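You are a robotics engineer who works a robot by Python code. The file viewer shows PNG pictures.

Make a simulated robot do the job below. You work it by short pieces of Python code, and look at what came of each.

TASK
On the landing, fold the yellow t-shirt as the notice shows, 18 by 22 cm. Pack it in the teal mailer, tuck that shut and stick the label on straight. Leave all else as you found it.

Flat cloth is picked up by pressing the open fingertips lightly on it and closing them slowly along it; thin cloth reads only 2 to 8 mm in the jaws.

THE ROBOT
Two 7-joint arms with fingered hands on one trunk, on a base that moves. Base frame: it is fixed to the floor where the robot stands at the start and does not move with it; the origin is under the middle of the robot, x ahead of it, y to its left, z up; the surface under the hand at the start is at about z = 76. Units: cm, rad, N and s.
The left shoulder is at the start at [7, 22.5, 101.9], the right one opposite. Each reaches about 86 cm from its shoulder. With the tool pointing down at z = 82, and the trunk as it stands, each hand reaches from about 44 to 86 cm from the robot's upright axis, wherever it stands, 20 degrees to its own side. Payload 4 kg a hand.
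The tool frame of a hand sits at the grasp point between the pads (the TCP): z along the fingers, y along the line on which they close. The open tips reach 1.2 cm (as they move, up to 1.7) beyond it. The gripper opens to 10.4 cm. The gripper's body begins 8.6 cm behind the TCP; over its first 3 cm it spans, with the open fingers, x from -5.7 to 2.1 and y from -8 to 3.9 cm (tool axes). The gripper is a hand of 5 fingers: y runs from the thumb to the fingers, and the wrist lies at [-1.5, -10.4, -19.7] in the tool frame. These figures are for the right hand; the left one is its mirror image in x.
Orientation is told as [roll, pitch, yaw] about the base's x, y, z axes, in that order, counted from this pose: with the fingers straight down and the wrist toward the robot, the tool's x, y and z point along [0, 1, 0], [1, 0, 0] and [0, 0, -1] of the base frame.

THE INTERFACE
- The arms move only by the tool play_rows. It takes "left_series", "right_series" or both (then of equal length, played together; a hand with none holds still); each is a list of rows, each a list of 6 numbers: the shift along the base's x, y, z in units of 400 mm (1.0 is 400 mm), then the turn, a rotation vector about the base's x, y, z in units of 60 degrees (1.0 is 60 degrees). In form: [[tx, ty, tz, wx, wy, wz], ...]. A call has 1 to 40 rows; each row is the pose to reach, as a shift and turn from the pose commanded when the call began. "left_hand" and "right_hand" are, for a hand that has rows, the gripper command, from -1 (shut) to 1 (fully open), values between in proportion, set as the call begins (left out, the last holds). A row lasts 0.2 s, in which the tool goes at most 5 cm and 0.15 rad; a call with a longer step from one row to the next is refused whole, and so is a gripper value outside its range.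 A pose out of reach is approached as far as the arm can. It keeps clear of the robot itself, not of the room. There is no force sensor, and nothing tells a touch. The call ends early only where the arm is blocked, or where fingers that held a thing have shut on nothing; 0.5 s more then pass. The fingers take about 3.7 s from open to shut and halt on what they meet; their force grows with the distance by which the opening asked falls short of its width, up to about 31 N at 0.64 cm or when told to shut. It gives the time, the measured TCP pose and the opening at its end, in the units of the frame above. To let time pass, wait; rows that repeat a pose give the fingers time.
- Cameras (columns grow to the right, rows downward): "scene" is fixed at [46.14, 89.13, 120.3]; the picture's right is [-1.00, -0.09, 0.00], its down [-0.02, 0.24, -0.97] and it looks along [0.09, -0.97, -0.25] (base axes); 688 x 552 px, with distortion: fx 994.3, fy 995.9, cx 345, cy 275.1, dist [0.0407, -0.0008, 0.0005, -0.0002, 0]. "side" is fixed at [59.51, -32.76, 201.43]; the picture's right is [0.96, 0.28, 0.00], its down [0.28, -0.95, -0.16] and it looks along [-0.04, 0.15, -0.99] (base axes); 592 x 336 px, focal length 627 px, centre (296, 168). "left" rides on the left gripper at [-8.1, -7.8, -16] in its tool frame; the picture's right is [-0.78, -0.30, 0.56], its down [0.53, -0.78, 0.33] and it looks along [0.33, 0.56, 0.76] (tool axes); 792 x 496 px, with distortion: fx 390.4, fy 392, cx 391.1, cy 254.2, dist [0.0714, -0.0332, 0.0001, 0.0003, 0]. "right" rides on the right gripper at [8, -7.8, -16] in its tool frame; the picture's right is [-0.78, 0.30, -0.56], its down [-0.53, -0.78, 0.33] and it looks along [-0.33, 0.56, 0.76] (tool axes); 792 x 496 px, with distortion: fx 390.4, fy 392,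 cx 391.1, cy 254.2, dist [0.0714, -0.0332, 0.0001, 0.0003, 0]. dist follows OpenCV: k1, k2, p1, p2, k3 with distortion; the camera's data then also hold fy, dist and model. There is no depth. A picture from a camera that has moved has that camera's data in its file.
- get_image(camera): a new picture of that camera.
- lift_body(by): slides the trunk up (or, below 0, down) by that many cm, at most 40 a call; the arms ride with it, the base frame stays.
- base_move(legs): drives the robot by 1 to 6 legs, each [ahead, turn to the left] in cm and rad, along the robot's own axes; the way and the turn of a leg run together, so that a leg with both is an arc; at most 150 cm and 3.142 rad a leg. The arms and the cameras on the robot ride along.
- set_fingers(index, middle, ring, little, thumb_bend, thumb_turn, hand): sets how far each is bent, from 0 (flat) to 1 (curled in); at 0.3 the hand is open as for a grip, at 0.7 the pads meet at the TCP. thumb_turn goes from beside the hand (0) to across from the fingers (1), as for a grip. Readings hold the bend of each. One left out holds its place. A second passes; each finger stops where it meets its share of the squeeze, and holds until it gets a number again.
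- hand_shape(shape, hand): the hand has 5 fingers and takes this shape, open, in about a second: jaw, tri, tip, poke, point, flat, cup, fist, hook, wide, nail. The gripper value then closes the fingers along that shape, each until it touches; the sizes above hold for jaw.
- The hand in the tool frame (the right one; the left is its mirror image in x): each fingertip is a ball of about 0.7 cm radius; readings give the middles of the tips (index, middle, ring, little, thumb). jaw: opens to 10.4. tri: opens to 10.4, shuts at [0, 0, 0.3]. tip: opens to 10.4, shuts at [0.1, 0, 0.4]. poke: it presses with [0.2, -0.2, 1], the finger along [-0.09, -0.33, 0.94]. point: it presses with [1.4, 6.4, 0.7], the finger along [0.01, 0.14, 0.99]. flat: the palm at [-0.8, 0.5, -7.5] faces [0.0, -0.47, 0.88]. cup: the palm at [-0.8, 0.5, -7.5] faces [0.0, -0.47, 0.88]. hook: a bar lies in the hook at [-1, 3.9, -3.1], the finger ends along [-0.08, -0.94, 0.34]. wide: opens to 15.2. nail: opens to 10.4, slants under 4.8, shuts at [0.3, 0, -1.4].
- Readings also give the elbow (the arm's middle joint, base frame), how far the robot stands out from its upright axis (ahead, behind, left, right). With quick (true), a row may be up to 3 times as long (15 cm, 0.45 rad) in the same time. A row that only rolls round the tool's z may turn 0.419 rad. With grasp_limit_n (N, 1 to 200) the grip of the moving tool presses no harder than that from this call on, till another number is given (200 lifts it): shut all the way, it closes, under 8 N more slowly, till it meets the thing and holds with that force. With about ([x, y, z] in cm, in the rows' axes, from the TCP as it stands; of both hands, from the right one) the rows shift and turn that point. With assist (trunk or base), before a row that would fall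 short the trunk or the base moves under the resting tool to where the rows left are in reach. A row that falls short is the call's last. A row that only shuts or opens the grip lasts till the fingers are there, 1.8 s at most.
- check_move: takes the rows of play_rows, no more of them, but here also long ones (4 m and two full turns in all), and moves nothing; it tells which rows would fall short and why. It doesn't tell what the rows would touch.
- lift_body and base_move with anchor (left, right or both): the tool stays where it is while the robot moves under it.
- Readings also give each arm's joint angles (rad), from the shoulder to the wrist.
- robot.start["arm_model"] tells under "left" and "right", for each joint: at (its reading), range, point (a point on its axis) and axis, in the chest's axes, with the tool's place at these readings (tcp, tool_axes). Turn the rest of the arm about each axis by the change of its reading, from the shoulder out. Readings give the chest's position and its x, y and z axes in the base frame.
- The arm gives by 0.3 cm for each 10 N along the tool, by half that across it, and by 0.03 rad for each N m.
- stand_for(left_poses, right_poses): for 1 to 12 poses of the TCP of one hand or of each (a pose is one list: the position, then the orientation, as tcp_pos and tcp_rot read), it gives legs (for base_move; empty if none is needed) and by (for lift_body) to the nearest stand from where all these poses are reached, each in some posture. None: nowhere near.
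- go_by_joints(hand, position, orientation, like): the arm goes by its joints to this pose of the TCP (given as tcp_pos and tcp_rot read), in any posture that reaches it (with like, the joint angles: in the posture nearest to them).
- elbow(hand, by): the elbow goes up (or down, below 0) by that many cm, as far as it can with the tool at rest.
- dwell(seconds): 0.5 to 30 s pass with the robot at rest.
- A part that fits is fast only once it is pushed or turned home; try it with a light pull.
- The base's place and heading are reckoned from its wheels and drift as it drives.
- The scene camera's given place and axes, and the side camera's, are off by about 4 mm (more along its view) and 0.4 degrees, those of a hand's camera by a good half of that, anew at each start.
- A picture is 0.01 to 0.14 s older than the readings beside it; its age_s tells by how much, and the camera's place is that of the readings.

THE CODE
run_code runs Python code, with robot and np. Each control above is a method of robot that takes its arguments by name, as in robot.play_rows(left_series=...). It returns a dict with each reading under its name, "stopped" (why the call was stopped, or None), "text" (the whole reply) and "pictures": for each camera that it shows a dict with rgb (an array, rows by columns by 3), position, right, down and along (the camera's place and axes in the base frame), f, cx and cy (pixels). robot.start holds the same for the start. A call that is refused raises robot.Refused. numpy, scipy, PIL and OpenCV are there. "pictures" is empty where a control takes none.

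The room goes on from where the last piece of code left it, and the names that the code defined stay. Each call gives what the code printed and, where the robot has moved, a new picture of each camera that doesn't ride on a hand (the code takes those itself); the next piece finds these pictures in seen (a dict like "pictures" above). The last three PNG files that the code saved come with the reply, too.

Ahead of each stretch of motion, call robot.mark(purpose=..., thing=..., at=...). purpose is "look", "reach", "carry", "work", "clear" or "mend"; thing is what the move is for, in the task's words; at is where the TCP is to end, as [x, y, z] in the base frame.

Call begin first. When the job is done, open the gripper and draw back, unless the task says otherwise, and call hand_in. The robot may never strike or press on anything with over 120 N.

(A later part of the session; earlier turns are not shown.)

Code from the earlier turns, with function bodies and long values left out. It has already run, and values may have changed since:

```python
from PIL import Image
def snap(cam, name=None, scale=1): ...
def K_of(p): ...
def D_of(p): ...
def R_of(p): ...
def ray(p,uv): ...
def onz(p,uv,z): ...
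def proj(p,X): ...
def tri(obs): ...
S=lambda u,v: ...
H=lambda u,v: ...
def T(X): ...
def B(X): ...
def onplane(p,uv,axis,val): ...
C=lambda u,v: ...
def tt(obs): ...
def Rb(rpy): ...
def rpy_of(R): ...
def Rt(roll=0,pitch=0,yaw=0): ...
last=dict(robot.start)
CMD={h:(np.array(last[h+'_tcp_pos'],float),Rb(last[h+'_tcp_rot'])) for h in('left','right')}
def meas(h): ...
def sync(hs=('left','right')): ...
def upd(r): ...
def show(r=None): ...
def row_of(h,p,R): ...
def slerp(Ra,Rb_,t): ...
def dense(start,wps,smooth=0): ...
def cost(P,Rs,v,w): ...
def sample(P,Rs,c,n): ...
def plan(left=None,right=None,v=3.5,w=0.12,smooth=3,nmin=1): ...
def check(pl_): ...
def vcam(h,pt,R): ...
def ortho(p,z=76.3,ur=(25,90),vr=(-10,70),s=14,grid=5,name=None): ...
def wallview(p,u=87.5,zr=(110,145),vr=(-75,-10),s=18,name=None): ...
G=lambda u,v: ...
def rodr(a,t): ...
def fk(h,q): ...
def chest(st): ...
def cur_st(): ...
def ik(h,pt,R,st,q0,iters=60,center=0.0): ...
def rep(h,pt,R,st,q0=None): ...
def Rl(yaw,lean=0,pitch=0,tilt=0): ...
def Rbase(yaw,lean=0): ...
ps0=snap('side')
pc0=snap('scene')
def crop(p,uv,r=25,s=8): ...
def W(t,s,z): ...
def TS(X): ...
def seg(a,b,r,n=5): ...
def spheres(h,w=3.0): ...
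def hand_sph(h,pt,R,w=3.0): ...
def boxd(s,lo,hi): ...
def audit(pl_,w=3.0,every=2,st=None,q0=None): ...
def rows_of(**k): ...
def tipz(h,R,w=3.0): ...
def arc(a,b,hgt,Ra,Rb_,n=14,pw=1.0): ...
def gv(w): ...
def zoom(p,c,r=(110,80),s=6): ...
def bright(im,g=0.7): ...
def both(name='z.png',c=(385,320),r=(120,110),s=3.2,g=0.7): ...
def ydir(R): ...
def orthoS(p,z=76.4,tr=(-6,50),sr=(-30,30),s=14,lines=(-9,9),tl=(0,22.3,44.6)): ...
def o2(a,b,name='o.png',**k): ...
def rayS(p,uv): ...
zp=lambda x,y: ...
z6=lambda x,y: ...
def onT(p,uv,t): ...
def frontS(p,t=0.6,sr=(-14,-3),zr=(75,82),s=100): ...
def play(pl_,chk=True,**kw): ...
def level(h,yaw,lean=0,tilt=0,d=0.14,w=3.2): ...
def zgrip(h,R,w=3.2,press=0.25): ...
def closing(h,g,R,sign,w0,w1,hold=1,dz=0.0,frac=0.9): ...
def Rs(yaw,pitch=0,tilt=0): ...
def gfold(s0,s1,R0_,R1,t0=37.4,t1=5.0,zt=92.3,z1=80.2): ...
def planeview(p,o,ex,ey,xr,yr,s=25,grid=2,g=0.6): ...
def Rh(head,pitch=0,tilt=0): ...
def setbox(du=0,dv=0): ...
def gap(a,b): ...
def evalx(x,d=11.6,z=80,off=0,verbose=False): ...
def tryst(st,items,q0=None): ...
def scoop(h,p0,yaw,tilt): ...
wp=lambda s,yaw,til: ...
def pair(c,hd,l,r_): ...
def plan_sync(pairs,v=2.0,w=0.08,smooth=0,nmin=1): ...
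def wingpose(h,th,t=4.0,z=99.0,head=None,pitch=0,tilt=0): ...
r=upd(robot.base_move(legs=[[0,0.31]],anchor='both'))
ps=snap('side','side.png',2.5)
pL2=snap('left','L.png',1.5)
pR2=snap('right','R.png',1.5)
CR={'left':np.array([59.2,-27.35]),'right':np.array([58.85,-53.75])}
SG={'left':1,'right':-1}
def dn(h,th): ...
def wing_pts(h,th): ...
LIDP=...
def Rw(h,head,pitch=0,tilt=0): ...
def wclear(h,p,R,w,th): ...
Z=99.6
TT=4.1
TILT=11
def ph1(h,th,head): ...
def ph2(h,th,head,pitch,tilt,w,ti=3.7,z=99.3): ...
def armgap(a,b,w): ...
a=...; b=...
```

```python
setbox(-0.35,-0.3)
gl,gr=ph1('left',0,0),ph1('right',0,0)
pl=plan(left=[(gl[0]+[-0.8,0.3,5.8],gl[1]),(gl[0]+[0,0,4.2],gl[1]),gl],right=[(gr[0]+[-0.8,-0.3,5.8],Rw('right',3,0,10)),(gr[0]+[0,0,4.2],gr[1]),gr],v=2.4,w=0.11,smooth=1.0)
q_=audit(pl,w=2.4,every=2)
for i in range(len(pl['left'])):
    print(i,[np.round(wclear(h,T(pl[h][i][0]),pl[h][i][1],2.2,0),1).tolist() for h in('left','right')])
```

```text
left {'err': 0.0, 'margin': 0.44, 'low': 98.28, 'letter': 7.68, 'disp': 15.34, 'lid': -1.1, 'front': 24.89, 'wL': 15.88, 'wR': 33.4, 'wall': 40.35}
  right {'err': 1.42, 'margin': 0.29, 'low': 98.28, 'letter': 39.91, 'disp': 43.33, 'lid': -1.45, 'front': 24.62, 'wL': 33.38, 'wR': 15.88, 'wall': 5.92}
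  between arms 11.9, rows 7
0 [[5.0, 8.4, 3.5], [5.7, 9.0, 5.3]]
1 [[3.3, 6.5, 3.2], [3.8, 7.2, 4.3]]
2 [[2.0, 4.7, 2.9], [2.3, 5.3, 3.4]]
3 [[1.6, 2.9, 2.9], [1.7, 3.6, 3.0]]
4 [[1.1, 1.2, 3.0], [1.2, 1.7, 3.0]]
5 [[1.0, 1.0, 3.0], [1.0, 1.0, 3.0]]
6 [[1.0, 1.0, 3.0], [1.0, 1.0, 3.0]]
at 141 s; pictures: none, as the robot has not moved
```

```python
def chk(pl_):
    n=len(next(iter(pl_.values())));idx=list(range(n)) if n<=40 else [int(round(x)) for x in np.linspace(0,n-1,40)]
    r=robot.check_move(**{h+'_series':[row_of(h,*s[i]) for i in idx] for h,s in pl_.items()})
    print(n,'rows:',[l for l in r['text'].split('\n') if 'fingertips' not in l])
chk(pl)
for tl in(0,5,11):
  for pi in(0,8):
    tryst(cur_st(),[('right',gr[0],Rw('right',0,pi,tl)),('right',gr[0],Rw('right',8,pi,tl))])
q_=audit(pl,w=2.4,every=1);print(q_)
```

```text
7 rows: ['right hand would fall short: row 5, 6, 7 (row 5: the arm is stretched; short by 0.9 cm and 0.035 rad; no clear posture reaches the last pose from here; it does with the base 10.0 cm ahead and 0.0 to the left; it does with the tool turned by [0.192, -0.471, -0.105] rad about the base axes; with assist the robot looks for a place from which the rows are in reach)']
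(np.float64(2.4241613048758874), np.float64(1.6830454444079737), np.float64(-28.10467665962221), np.float64(119.75)) r e0.0 m0.45 el[21, -44, 116] | r e0.0 m0.59 el[20, -45, 114]
(np.float64(2.4241613048758874), np.float64(1.6830454444079737), np.float64(-28.10467665962221), np.float64(119.75)) r e0.0 m0.71 el[18, -47, 112] | r e0.0 m0.83 el[17, -47, 111]
(np.float64(2.4241613048758874), np.float64(1.6830454444079737), np.float64(-28.10467665962221), np.float64(119.75)) r e0.0 m0.10 el[24, -42, 119] | r e0.0 m0.47 el[21, -45, 115]
(np.float64(2.4241613048758874), np.float64(1.6830454444079737), np.float64(-28.10467665962221), np.float64(119.75)) r e0.0 m0.59 el[19, -46, 113] | r e0.0 m0.74 el[18, -47, 112]
(np.float64(2.4241613048758874), np.float64(1.6830454444079737), np.float64(-28.10467665962221), np.float64(119.75)) r e1.4 m0.30 el[22, -44, 117] | r e0.0 m0.23 el[23, -43, 117]
(np.float64(2.4241613048758874), np.float64(1.6830454444079737), np.float64(-28.10467665962221), np.float64(119.75)) r e0.0 m0.37 el[21, -45, 115] | r e0.0 m0.63 el[18, -46, 112]
  left {'err': 0.0, 'margin': 0.44, 'low': 98.28, 'letter': 7.68, 'disp': 15.34, 'lid': -1.1, 'front': 24.89, 'wL': 15.88, 'wR': 33.4, 'wall': 40.35}
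  right {'err': 1.3, 'margin': 0.0, 'low': 98.28, 'letter': 39.91, 'disp': 43.33, 'lid': -1.45, 'front': 24.62, 'wL': 33.38, 'wR': 15.88, 'wall': 5.92}
  between arms 11.9, rows 7
{'left': array([ 1.67,  0.38, -1.73,  1.63,  0.98, -1.41,  1.89]), 'right': array([ 1.54,  0.21, -1.11,  0.03,  1.68, -1.17, -0.73])}
at 141 s; pictures: scene, side
```

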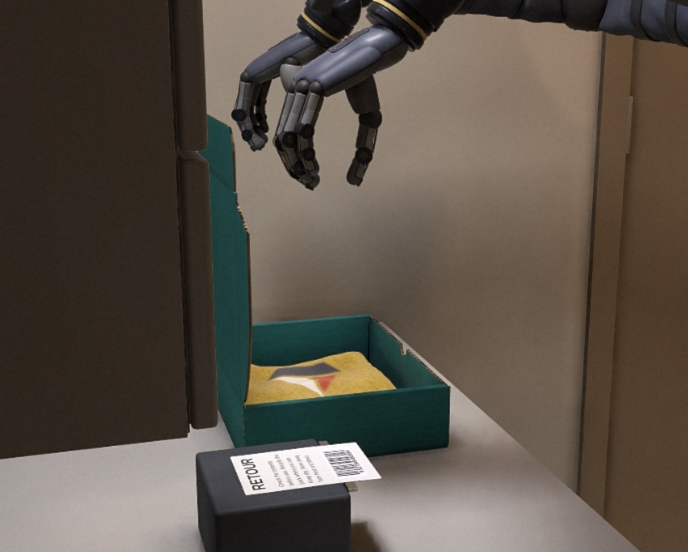

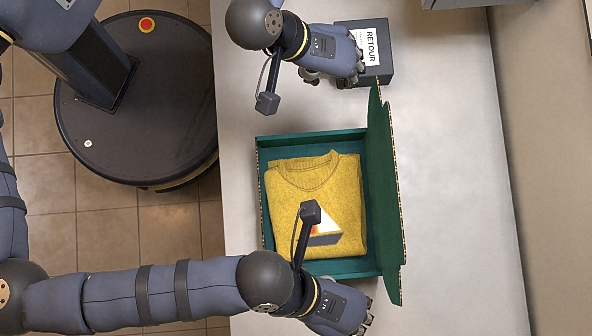

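```python
def ph1(h,th,head,pitch=0,tilt=10):
    d,n=dn(h,th);return np.r_[CR[h],Z]+d*TT,Rw(h,head,pitch,tilt)
gl,gr=ph1('left',0,2,3,4),ph1('right',0,2,3,4)
pl=plan(left=[(gl[0]+[-0.8,0.3,5.8],gl[1]),(gl[0]+[0,0,4.2],gl[1]),gl],right=[(gr[0]+[-0.8,-0.3,5.8],Rw('right',5,3,4)),(gr[0]+[0,0,4.2],gr[1]),gr],v=2.2,w=0.11,smooth=1.0)
q_=audit(pl,w=2.4,every=1)
for i in range(len(pl['left'])):
    print(i,[np.round(wclear(h,T(pl[h][i][0]),pl[h][i][1],2.0,0),1).tolist() for h in('left','right')])
robot.mark(purpose='reach',thing='wings of the teal mailer',at=B(gl[0]).tolist())
r=play(pl,left_hand=gv(1.9),right_hand=gv(1.9));show()
ps=snap('side','side.png',2.5)
pL3=snap('left','L.png',1.5);pR3=snap('right','R.png',1.5)
```

```text
left {'err': 0.0, 'margin': 0.42, 'low': 98.48, 'letter': 8.38, 'disp': 15.72, 'lid': -1.62, 'front': 24.83, 'wL': 15.77, 'wR': 33.5, 'wall': 39.74}
  right {'err': 0.0, 'margin': 0.5, 'low': 98.48, 'letter': 39.54, 'disp': 43.44, 'lid': -1.7, 'front': 24.56, 'wL': 33.48, 'wR': 15.77, 'wall': 8.27}
  between arms 10.9, rows 7
0 [[5.0, 8.3, 3.5], [5.7, 8.8, 5.2]]
1 [[3.4, 6.4, 3.0], [3.8, 6.9, 4.2]]
2 [[2.1, 4.6, 3.0], [2.3, 4.9, 3.3]]
3 [[1.6, 2.8, 3.0], [1.8, 3.2, 3.1]]
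4 [[1.0, 1.1, 3.1], [1.1, 1.3, 3.1]]
5 [[0.9, 0.9, 3.0], [0.9, 0.9, 3.0]]
6 [[0.9, 0.9, 3.0], [0.9, 0.9, 3.0]]
stopped: None clock 142.8 base [1.44, 2.5, -0.124] chest z 119.8
  left T [ 59.17 -23.27  99.59] rpy [-3.7 -3.   1.6] err [-0.03 -0.02 -0.01] w 1.92 elbow [ 50.83   9.63 124.1 ] q [ 1.72  0.28 -1.8   1.56  1.02 -1.5   1.88]
  right T [ 58.77 -57.84  99.57] rpy [ 4.2 -3.1 -2.2] err [-0.08  0.01 -0.03] w 1.86 elbow [ 19.31 -46.51 118.  ] q [ 1.5   0.43 -1.38  0.54  1.74 -0.98 -0.44]
at 143 s; pictures: scene, side, side.png, L.png, R.png
```

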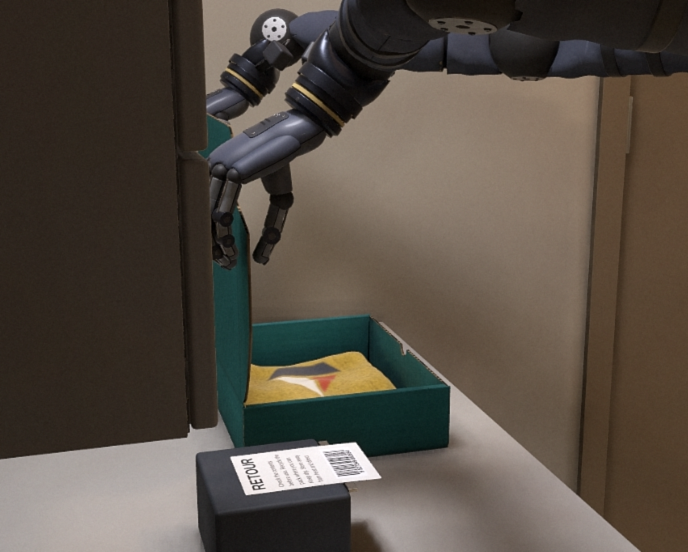

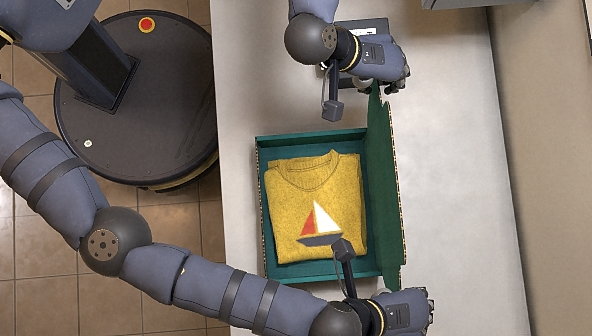

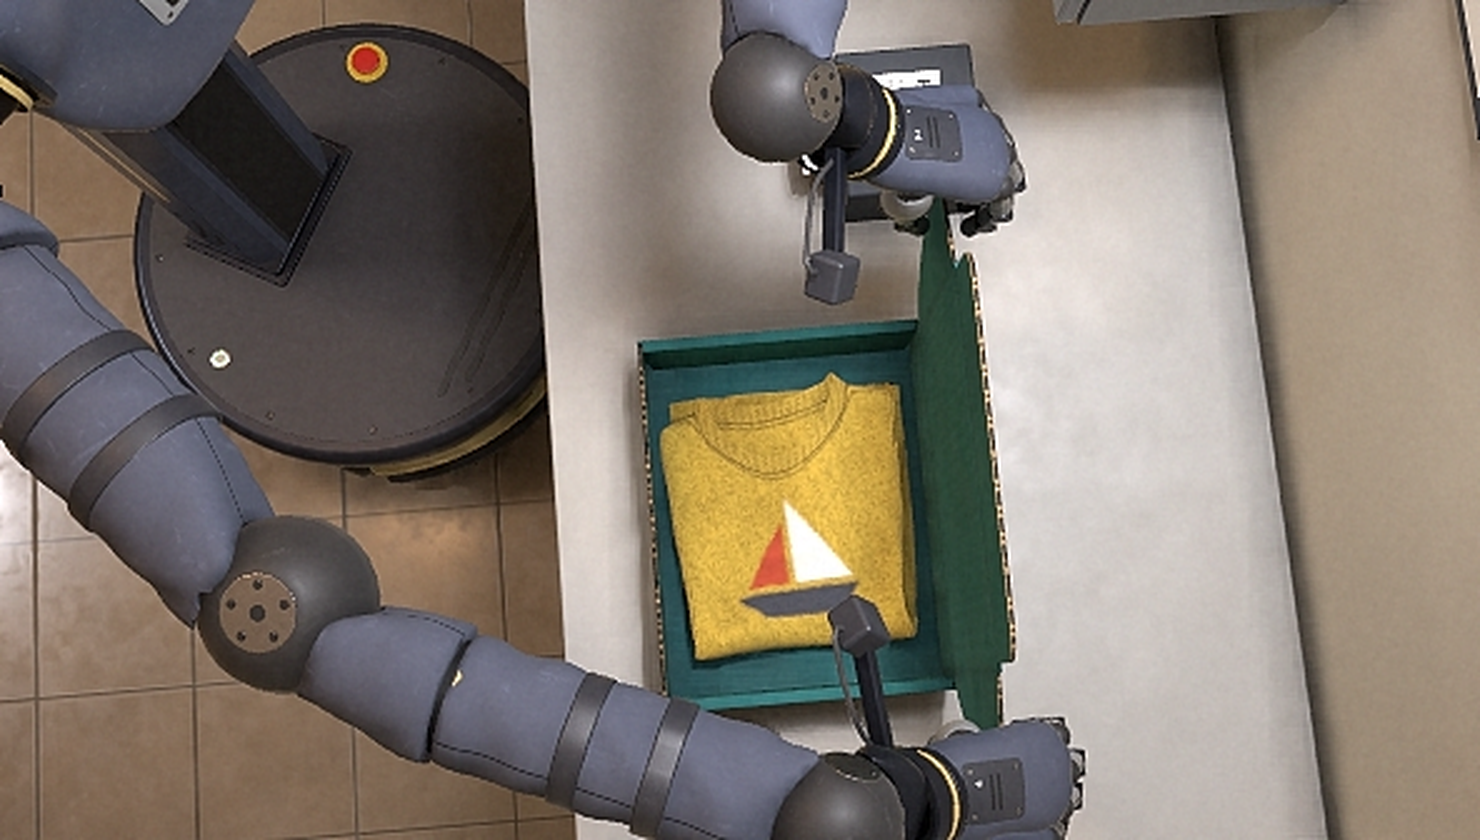

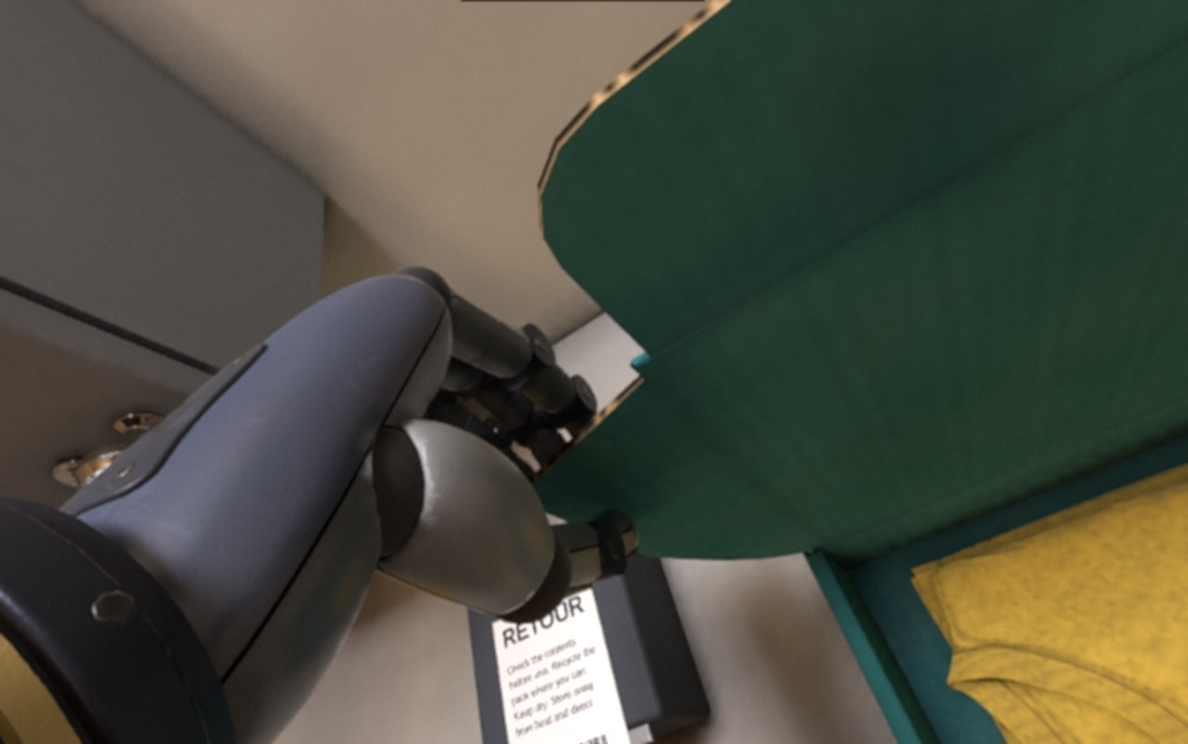

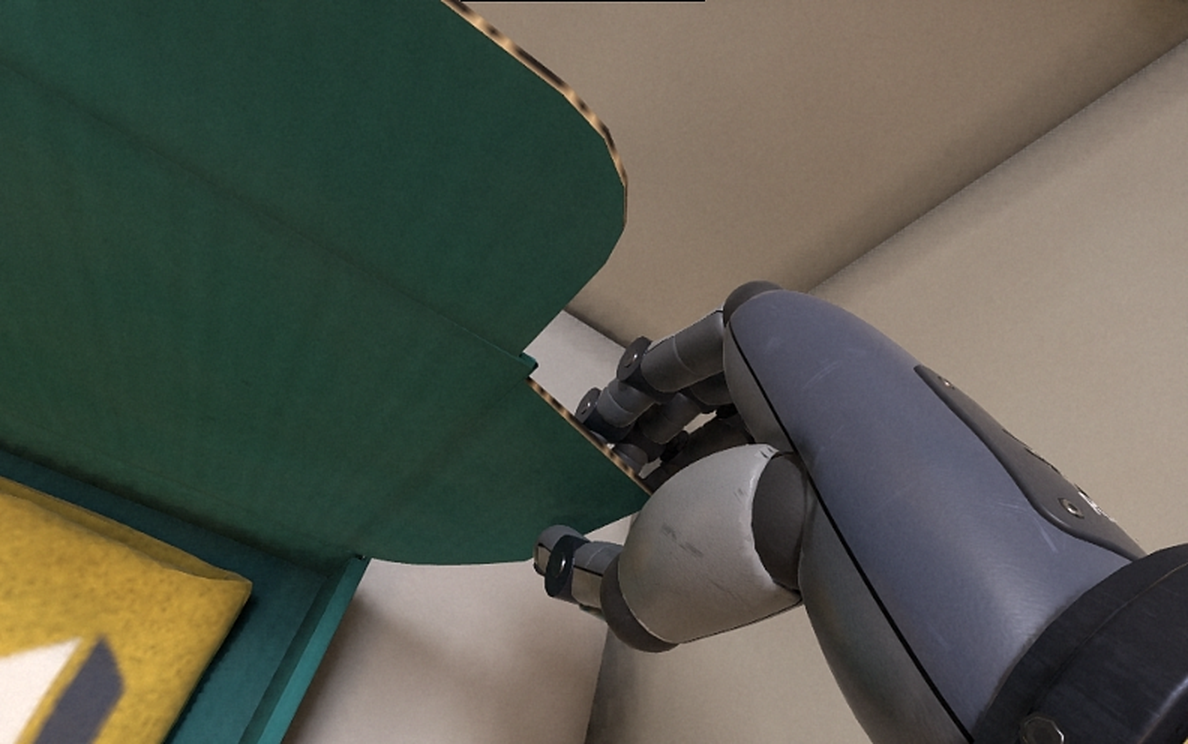

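```python
print('L notch',tt([(pL2,H(620,281)),(pL3,H(641,374))]),'L flap foot',tt([(pL2,H(621,267)),(pL3,H(650,352))]))
print('R notch',tt([(pR2,H(451,247)),(pR3,H(529,376))]),'R flap foot',tt([(pR2,H(443,232)),(pR3,H(522,351))]))
print('R wing corner',tt([(pR2,H(550,301)),(pR3,H(652,497))]))
print('L rim corner',tt([(pL2,H(761,430)),(pL3,H(803,552))]),'R rim corner',tt([(pR2,H(344,413)),(pR3,H(370,559))]))
Image.fromarray(np.hstack([bright(zoom(pL3,H(620,400),(60,70),6),0.6),bright(zoom(pR3,H(570,420),(60,70),6),0.6)])).save('z2.png')
```

```text
L notch (array([ 58.77, -27.46, 104.41]), array([0.02, 0.02])) L flap foot (array([ 59.  , -27.91, 104.73]), array([0.02, 0.02]))
R notch (array([ 58.63, -53.68, 104.09]), array([0.06, 0.06])) R flap foot (array([ 58.72, -53.13, 104.72]), array([0.05, 0.05]))
R wing corner (array([ 58.61, -59.25, 101.88]), array([0.05, 0.05]))
L rim corner (array([ 59.34, -26.18,  82.62]), array([0.1, 0.1])) R rim corner (array([ 58.94, -55.06,  82.15]), array([0.01, 0.01]))
at 143 s; pictures: z2.png
```

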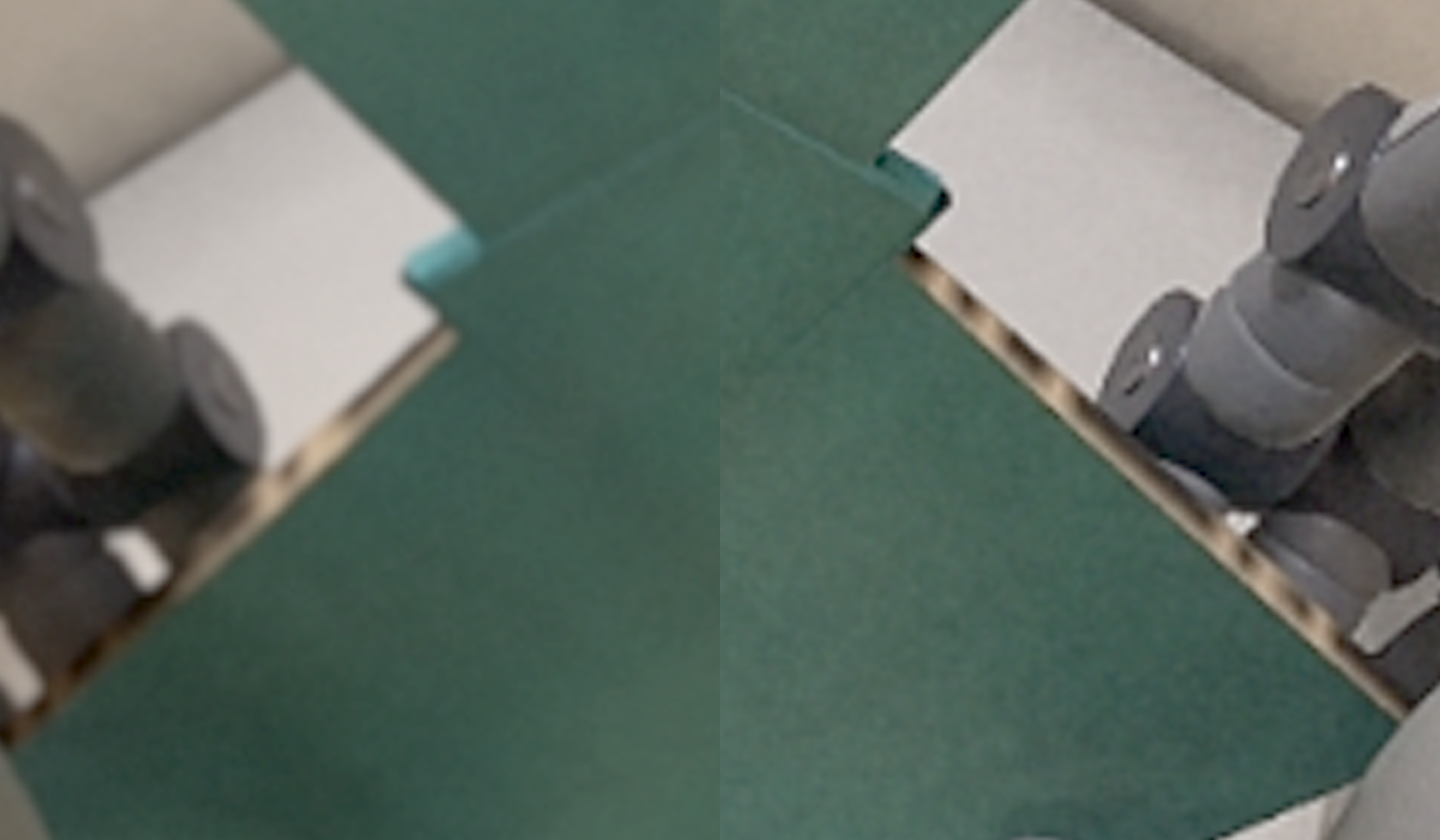

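```python
CR['left']=np.array([58.95,-27.45]);CR['right']=np.array([58.7,-53.68]);TT=3.9
gl,gr=ph1('left',0,2,3,4),ph1('right',0,2,3,4)
robot.mark(purpose='work',thing='wings of the teal mailer',at=B(ph1('left',65,44)[0]).tolist())
r=play(rows_of(left=[gl]*4,right=[gr]*4),left_hand=-1,right_hand=-1,grasp_limit_n=9);show()
print(last['left_fingertips'],last['right_fingertips'])
def blend(h,th):
    hd=np.interp(th,[0,20,40,55,65],[2,21,36,42,44]);pi=np.interp(th,[0,40],[3,0]);tl=np.interp(th,[0,55],[4,10])
    p,R=ph1(h,th,hd,pi,tl)
    al=np.radians(max(0,th-hd));d,n=dn(h,th)
    return p+n*0.3*np.sin(al)+d*0.15*np.sin(al),R
ths=[3,8,14,21,28,35,42,49,55,60,65]
pl=rows_of(left=[blend('left',t) for t in ths],right=[blend('right',t) for t in ths])
audit(pl,w=0.3,every=2)
r=play(pl);show()
print(last['left_fingertips'],last['right_fingertips'])
ps=snap('side','side.png',2.5)
pL4=snap('left','L.png',1.5);pR4=snap('right','R.png',1.5)
```

```text
stopped: None clock 144.2 base [1.44, 2.5, -0.124] chest z 119.8
  left T [ 58.95 -23.59  99.54] rpy [-3.7 -3.   1.6] err [ 0.   -0.04 -0.06] w 0.15 elbow [ 50.81   9.31 124.  ] q [ 1.72  0.27 -1.8   1.56  1.02 -1.51  1.89]
  right T [ 58.67 -57.58  99.55] rpy [ 4.2 -3.1 -2.2] err [-0.03 -0.   -0.05] w 0.0 elbow [ 18.95 -46.91 118.  ] q [ 1.5   0.45 -1.38  0.58  1.74 -0.97 -0.41]
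[[-0.55, 0.55, 0.32], [1.06, 0.69, 0.39], [2.83, 0.23, -0.04], [4.33, 0.39, -1.24], [-0.03, -0.81, 0.18]] [[0.66, 0.64, 0.38], [-1.22, 0.62, 0.41], [-2.71, 0.15, -0.02], [-4.23, 0.24, -1.14], [-0.01, -0.81, 0.32]]
  left {'err': 0.0, 'margin': 0.26, 'low': 98.3, 'letter': 9.23, 'disp': 15.68, 'lid': -1.7, 'front': 22.56, 'wL': 15.43, 'wR': 31.21, 'wall': 35.06}
  right {'err': 0.0, 'margin': 0.6, 'low': 98.3, 'letter': 35.88, 'disp': 41.09, 'lid': -1.7, 'front': 22.39, 'wL': 31.24, 'wR': 15.43, 'wall': 8.36}
  between arms 5.3, rows 11
stopped: None clock 146.9 base [1.44, 2.5, -0.124] chest z 119.72
  left T [ 55.45 -25.28  99.71] rpy [-9.8 -0.6 44.6] err [0.04 0.4  0.11] w 0.03 elbow [ 47.54   1.35 122.3 ] q [ 1.66  0.02 -1.73  1.27  1.19 -1.89  2.52]
  right T [ 54.91 -56.08  99.7 ] rpy [  9.8  -0.3 -44.8] err [-0.25 -0.63  0.1 ] w 0.03 elbow [ 13.08 -50.76 121.2 ] q [ 1.63  0.66 -1.72  1.18  1.23 -0.95  1.02]
[[-0.56, 0.92, 0.4], [1.22, 1.14, 0.57], [2.72, -0.03, -0.06], [4.25, 0.31, -1.22], [-0.18, -0.43, 0.24]] [[0.64, 0.88, 0.51], [-1.19, 1.01, 0.5], [-2.73, -0.18, -0.1], [-4.23, 0.24, -1.14], [0.23, -0.43, 0.25]]
at 147 s; pictures: scene, side, side.png, L.png, R.png
```

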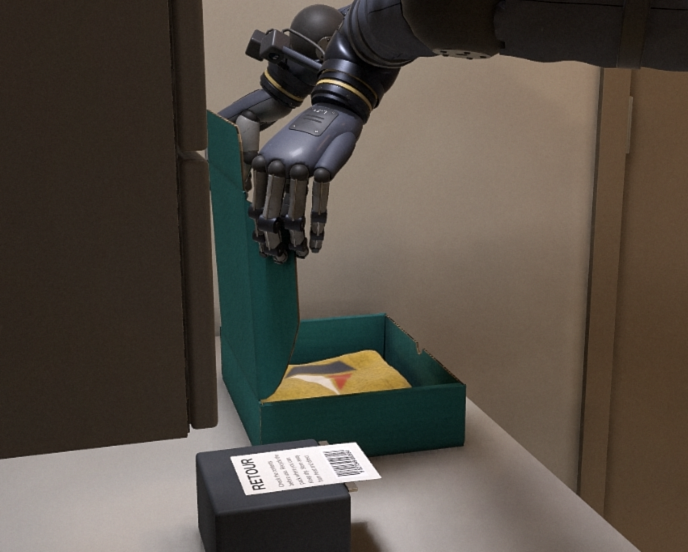

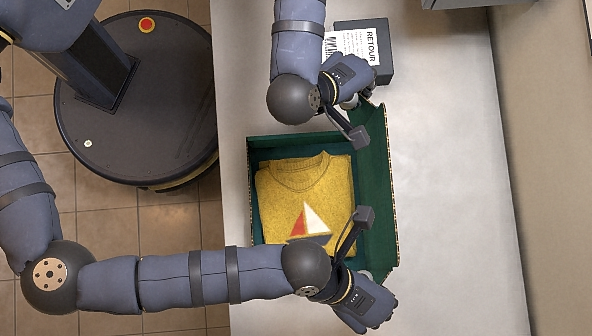

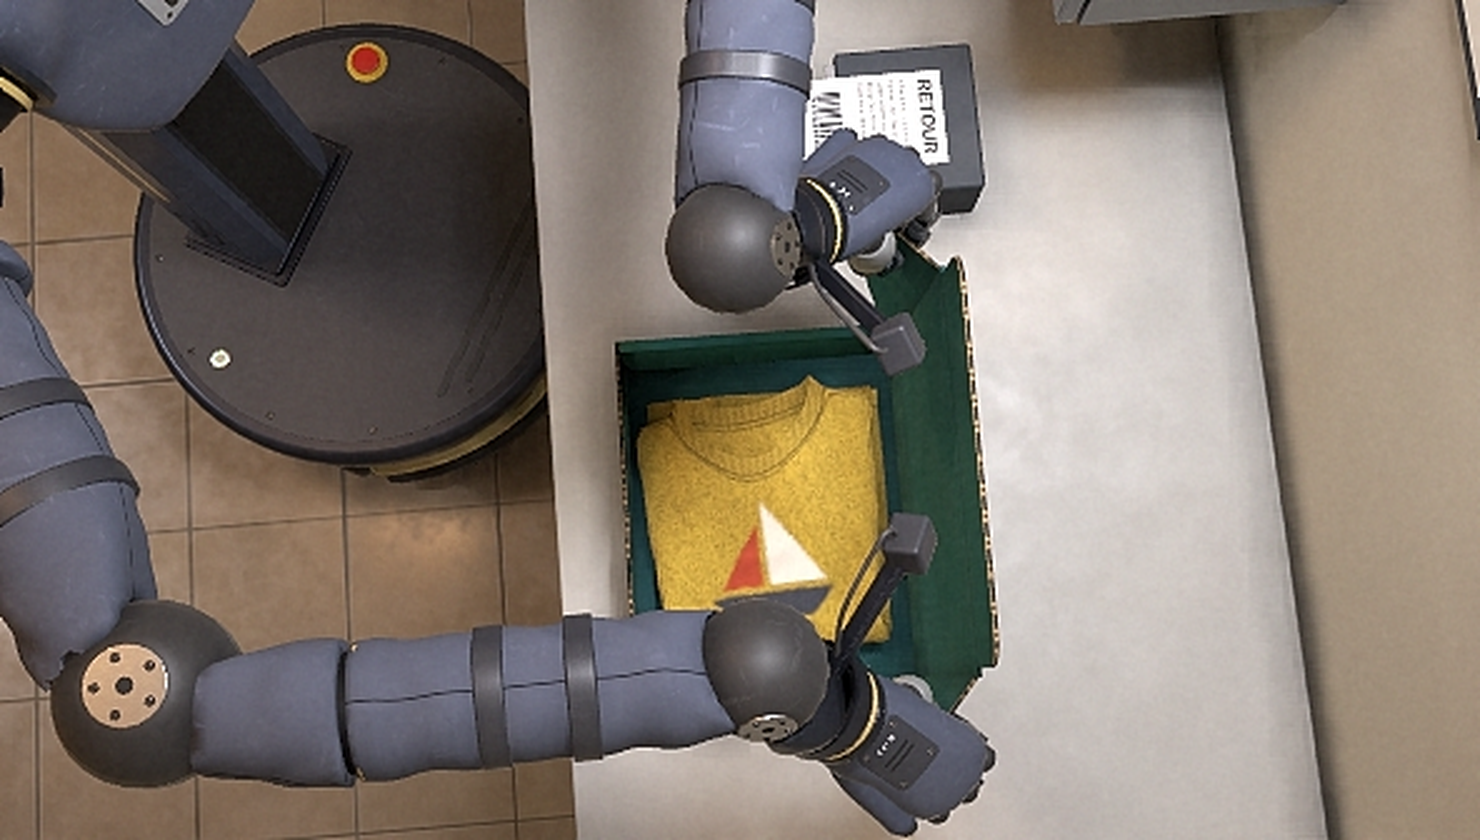

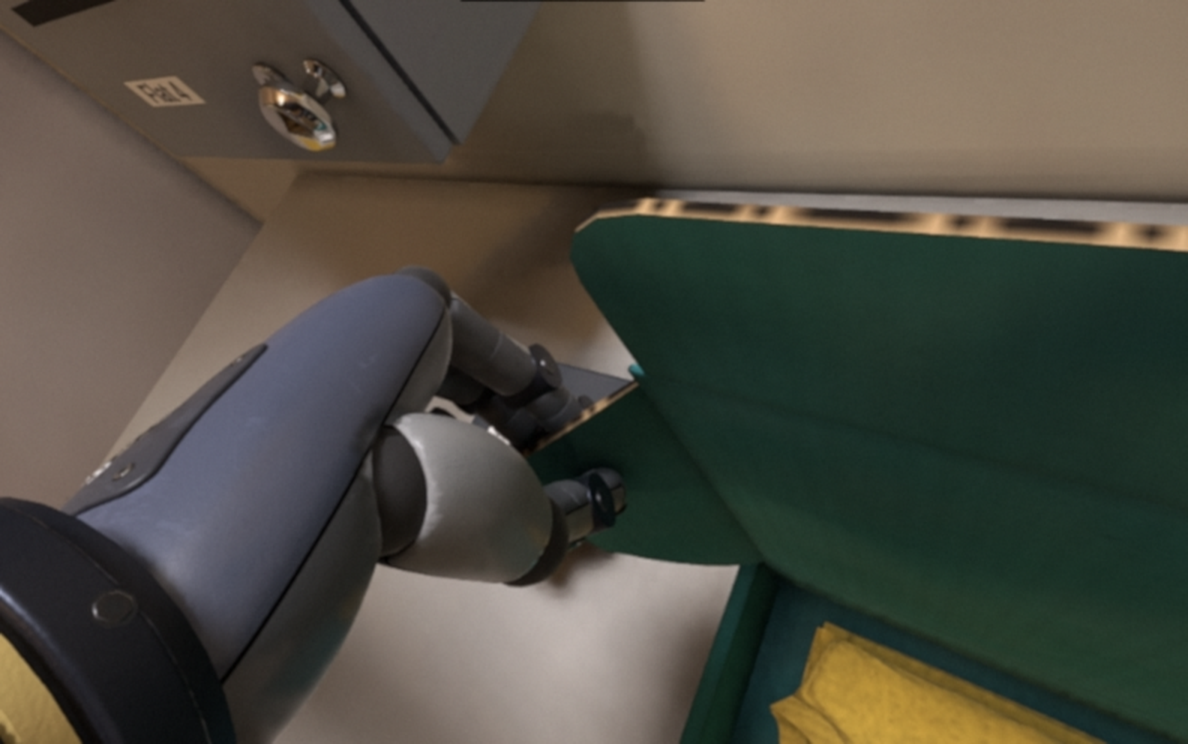

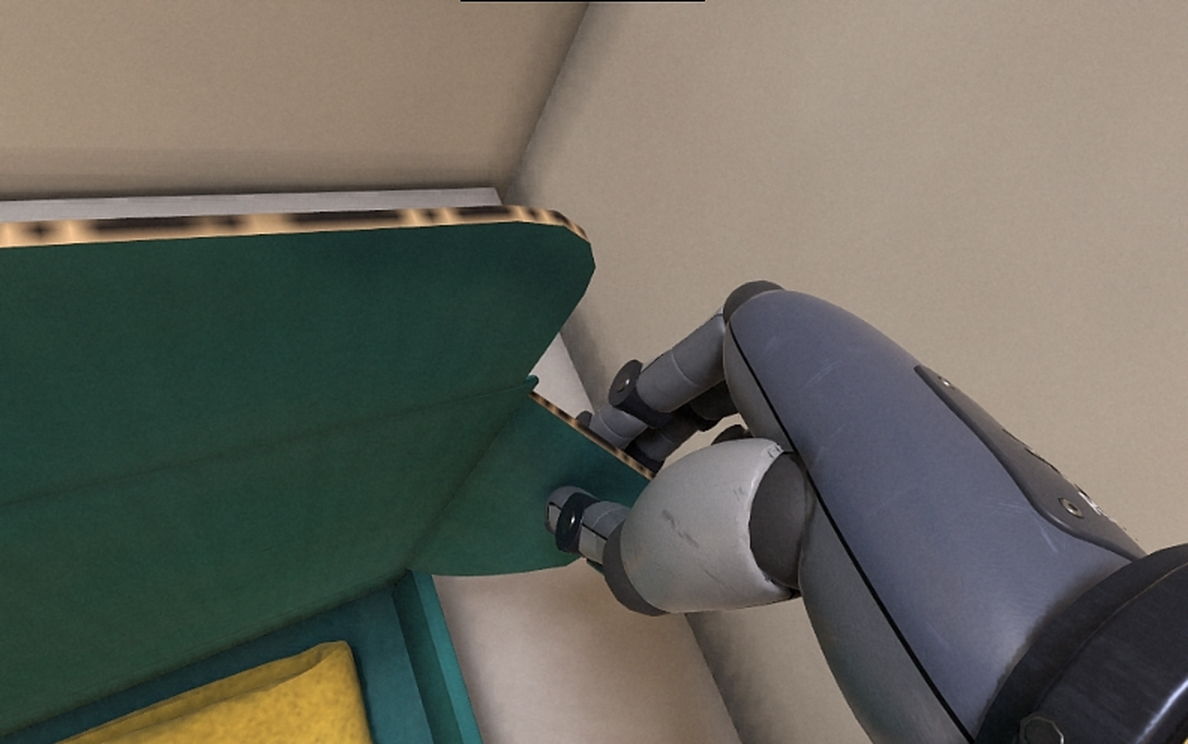

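```python
print('front L corner side',onplane(ps,[S(616,342)],2,82.6),'was',onplane(ps0,[S(639,343)],2,82.6))
print('flap top L',onplane(ps,[S(961,262)],2,110.5),'was',onplane(ps0,[S(971,258)],2,110.5),'R',onplane(ps,[S(998,660)],2,110.5),'was',onplane(ps0,[S(1014,655)],2,110.5))
print('L notch',onplane(pL4,[H(637,382)],2,104.3),'L wing edge pt',onplane(pL4,[H(530,452)],2,102.4),onplane(pL4,[H(530,452)],2,102.0))
print('R notch',onplane(pR4,[H(531,394)],2,104.1),'R wing edge pt',onplane(pR4,[H(655,477)],2,102.4),onplane(pR4,[H(655,477)],2,102.0))
print('L rim corner',onplane(pL4,[H(741,566)],2,82.6),'R',onplane(pR4,[H(431,575)],2,82.3))
print('L rim',onplane(pL4,[H(682,740)],2,82.6),'R',onplane(pR4,[H(484,740)],2,82.3))
show()
Image.fromarray(np.hstack([bright(zoom(pL4,H(700,520),(70,70),5),0.5),bright(zoom(pR4,H(470,540),(70,70),5),0.5)])).save('z3.png')
pc=snap('scene','scene.png',2)
```

```text
front L corner side [ 36.27 -25.79  82.6 ] was [ 38.04 -26.02  82.6 ]
flap top L [ 58.92 -28.74 110.5 ] was [ 59.54 -28.54 110.5 ] R [ 58.59 -52.29 110.5 ] was [ 59.53 -52.09 110.5 ]
L notch [ 57.75 -27.66 104.3 ] L wing edge pt [ 55.45 -24.15 102.4 ] [ 55.51 -23.86 102.  ]
R notch [ 57.15 -53.52 104.1 ] R wing edge pt [ 54.24 -57.2  102.4 ] [ 54.27 -57.49 102.  ]
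L rim corner [ 56.36 -26.06  82.6 ] R [ 55.5  -55.04  82.3 ]
L rim [ 47.28 -25.97  82.6 ] R [ 46.93 -55.02  82.3 ]
stopped: None clock 146.9 base [1.44, 2.5, -0.124] chest z 119.72
  left T [ 55.45 -25.28  99.71] rpy [-9.8 -0.6 44.6] err [0.04 0.4  0.11] w 0.03 elbow [ 47.54   1.35 122.3 ] q [ 1.66  0.02 -1.73  1.27  1.19 -1.89  2.52]
  right T [ 54.91 -56.08  99.7 ] rpy [  9.8  -0.3 -44.8] err [-0.25 -0.63  0.1 ] w 0.03 elbow [ 13.08 -50.76 121.2 ] q [ 1.63  0.66 -1.72  1.18  1.23 -0.95  1.02]
at 147 s; pictures: z3.png, scene.png
```

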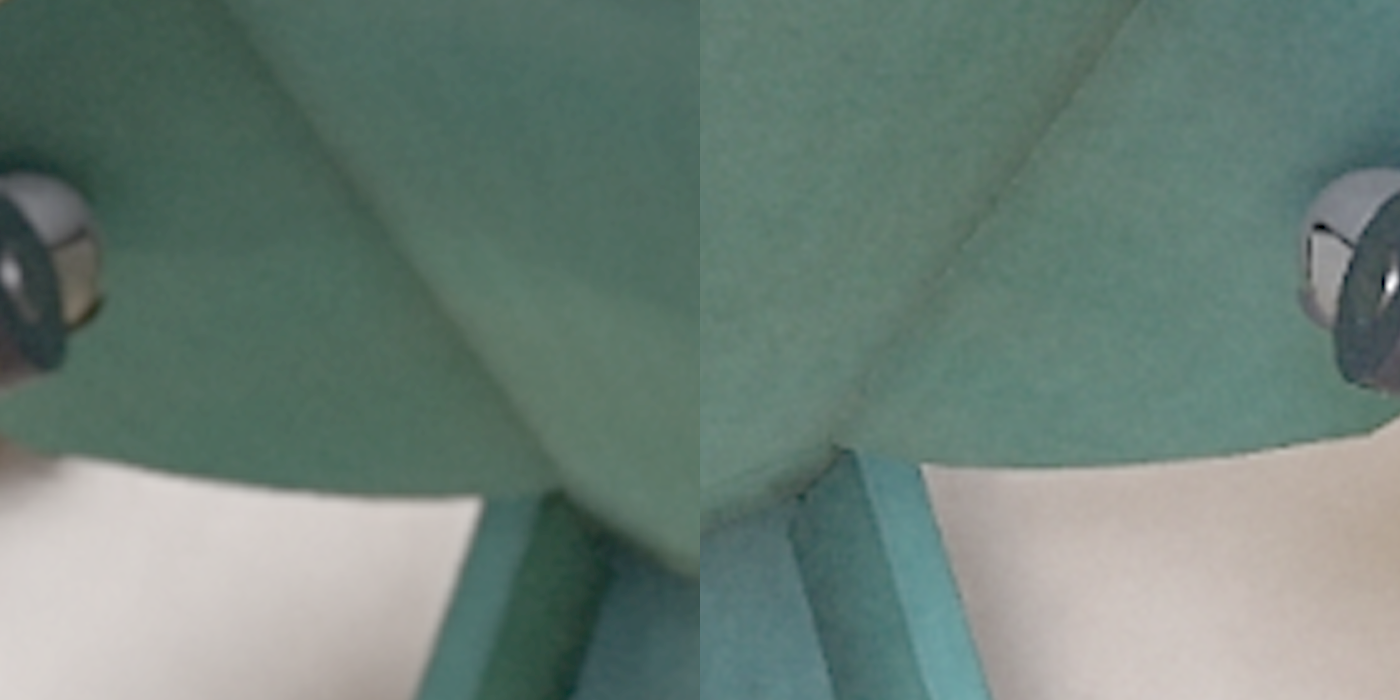

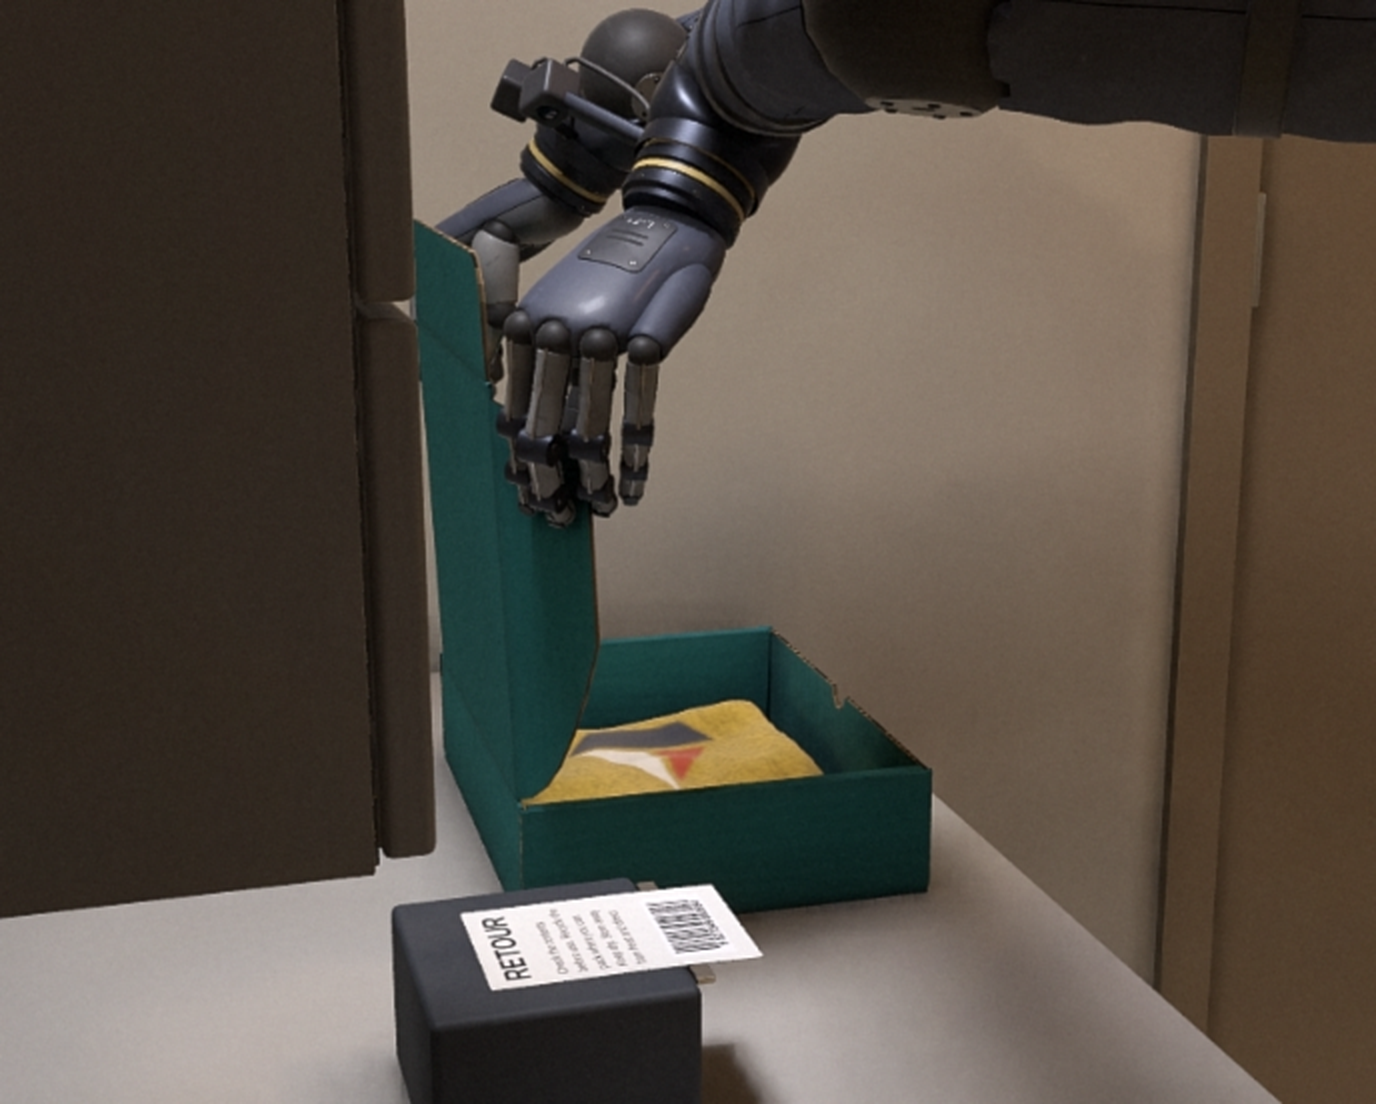

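```python
a=bright(zoom(pc,(272,395),(30,25),12),0.45);b=bright(zoom(pc0,(252,398),(30,25),12),0.45)
c=planeview(pR3,[58.7,0,0],[0,-1,0],[0,0,1],(50,62),(79,89),s=60,g=0.45,grid=1)
d=planeview(pL3,[59.1,0,0],[0,-1,0],[0,0,1],(19,31),(79,89),s=60,g=0.45,grid=1)
Image.fromarray(np.vstack([np.hstack([a,b]),np.hstack([d[:600,:720],c[:600,:720]])])).save('z4.png')
```

```text
at 147 s; pictures: z4.png
```

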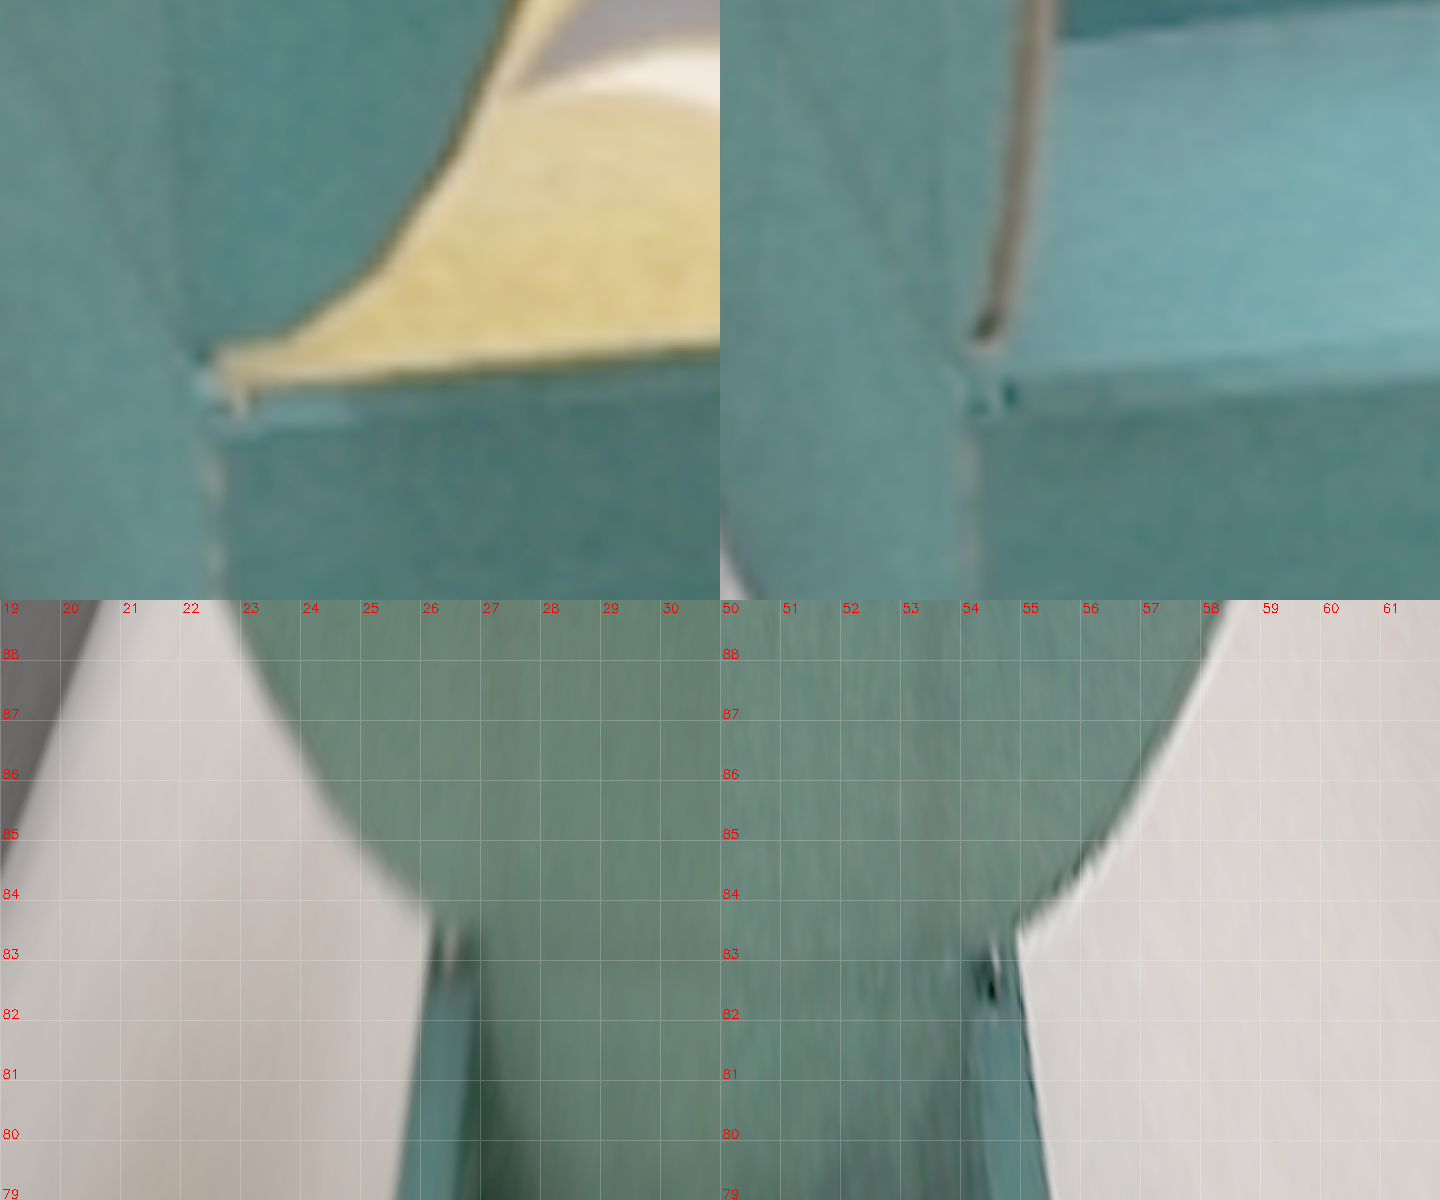

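```python
print(last['left_bend'],last['right_bend'])
robot.mark(purpose='mend',thing='wings of the teal mailer',at=CMD['left'][0].tolist())
for h in('left','right'):
    r=upd(robot.set_fingers(ring=0.55,little=0.55,hand=h));show()
    print(last['left_bend'],last['right_bend']);print(last['left_fingertips'],last['right_fingertips'])
pL5=snap('left','L.png',1.5);pR5=snap('right','R.png',1.5);ps=snap('side','side.png',2.5)
```

```text
[0.67, 0.65, 0.72, 0.71, 0.72, 1.0] [0.67, 0.66, 0.72, 0.71, 0.71, 1.0]
stopped: None clock 148.2 base [1.44, 2.5, -0.124] chest z 119.71
  left T [ 55.41 -25.33  99.76] rpy [-9.8 -0.6 44.7] err [0.   0.35 0.16] w 0.0 elbow [ 47.54   1.35 122.3 ] q [ 1.66  0.02 -1.73  1.27  1.19 -1.89  2.52]
  right T [ 54.91 -56.08  99.71] rpy [  9.8  -0.2 -44.9] err [-0.25 -0.63  0.11] w 0.03 elbow [ 13.08 -50.76 121.2 ] q [ 1.64  0.66 -1.72  1.18  1.23 -0.95  1.02]
[0.64, 0.62, 0.71, 0.7, 0.72, 1.0] [0.67, 0.67, 0.72, 0.71, 0.71, 1.0]
[[-0.55, 1.07, 0.56], [1.26, 1.36, 0.66], [2.67, 0.21, -0.08], [4.31, 0.78, -1.19], [-0.28, -0.27, 0.09]] [[0.59, 0.83, 0.48], [-1.19, 1.01, 0.5], [-2.7, -0.31, -0.11], [-4.23, 0.24, -1.14], [0.09, -0.43, 0.19]]
stopped: None clock 149.5 base [1.44, 2.5, -0.124] chest z 119.71
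  left T [ 55.43 -25.36  99.79] rpy [-9.9 -0.6 44.7] err [0.02 0.32 0.19] w 0.06 elbow [ 47.54   1.35 122.3 ] q [ 1.66  0.02 -1.73  1.27  1.19 -1.89  2.52]
  right T [ 54.9  -56.04  99.75] rpy [  9.8  -0.2 -44.8] err [-0.26 -0.59  0.15] w 0.03 elbow [ 13.08 -50.76 121.2 ] q [ 1.64  0.66 -1.72  1.18  1.23 -0.95  1.02]
[0.64, 0.6, 0.71, 0.64, 0.73, 1.0] [0.65, 0.65, 0.72, 0.7, 0.72, 1.0]
[[-0.6, 1.32, 0.56], [1.23, 1.73, 0.73], [2.73, 0.52, 0.11], [4.28, 1.67, -1.16], [-0.26, -0.13, 0.06]] [[0.73, 1.09, 0.7], [-1.12, 1.22, 0.54], [-2.6, -0.05, -0.05], [-4.33, 0.68, -1.22], [0.1, -0.39, 0.08]]
at 150 s; pictures: scene, side, L.png, R.png, side.png
```

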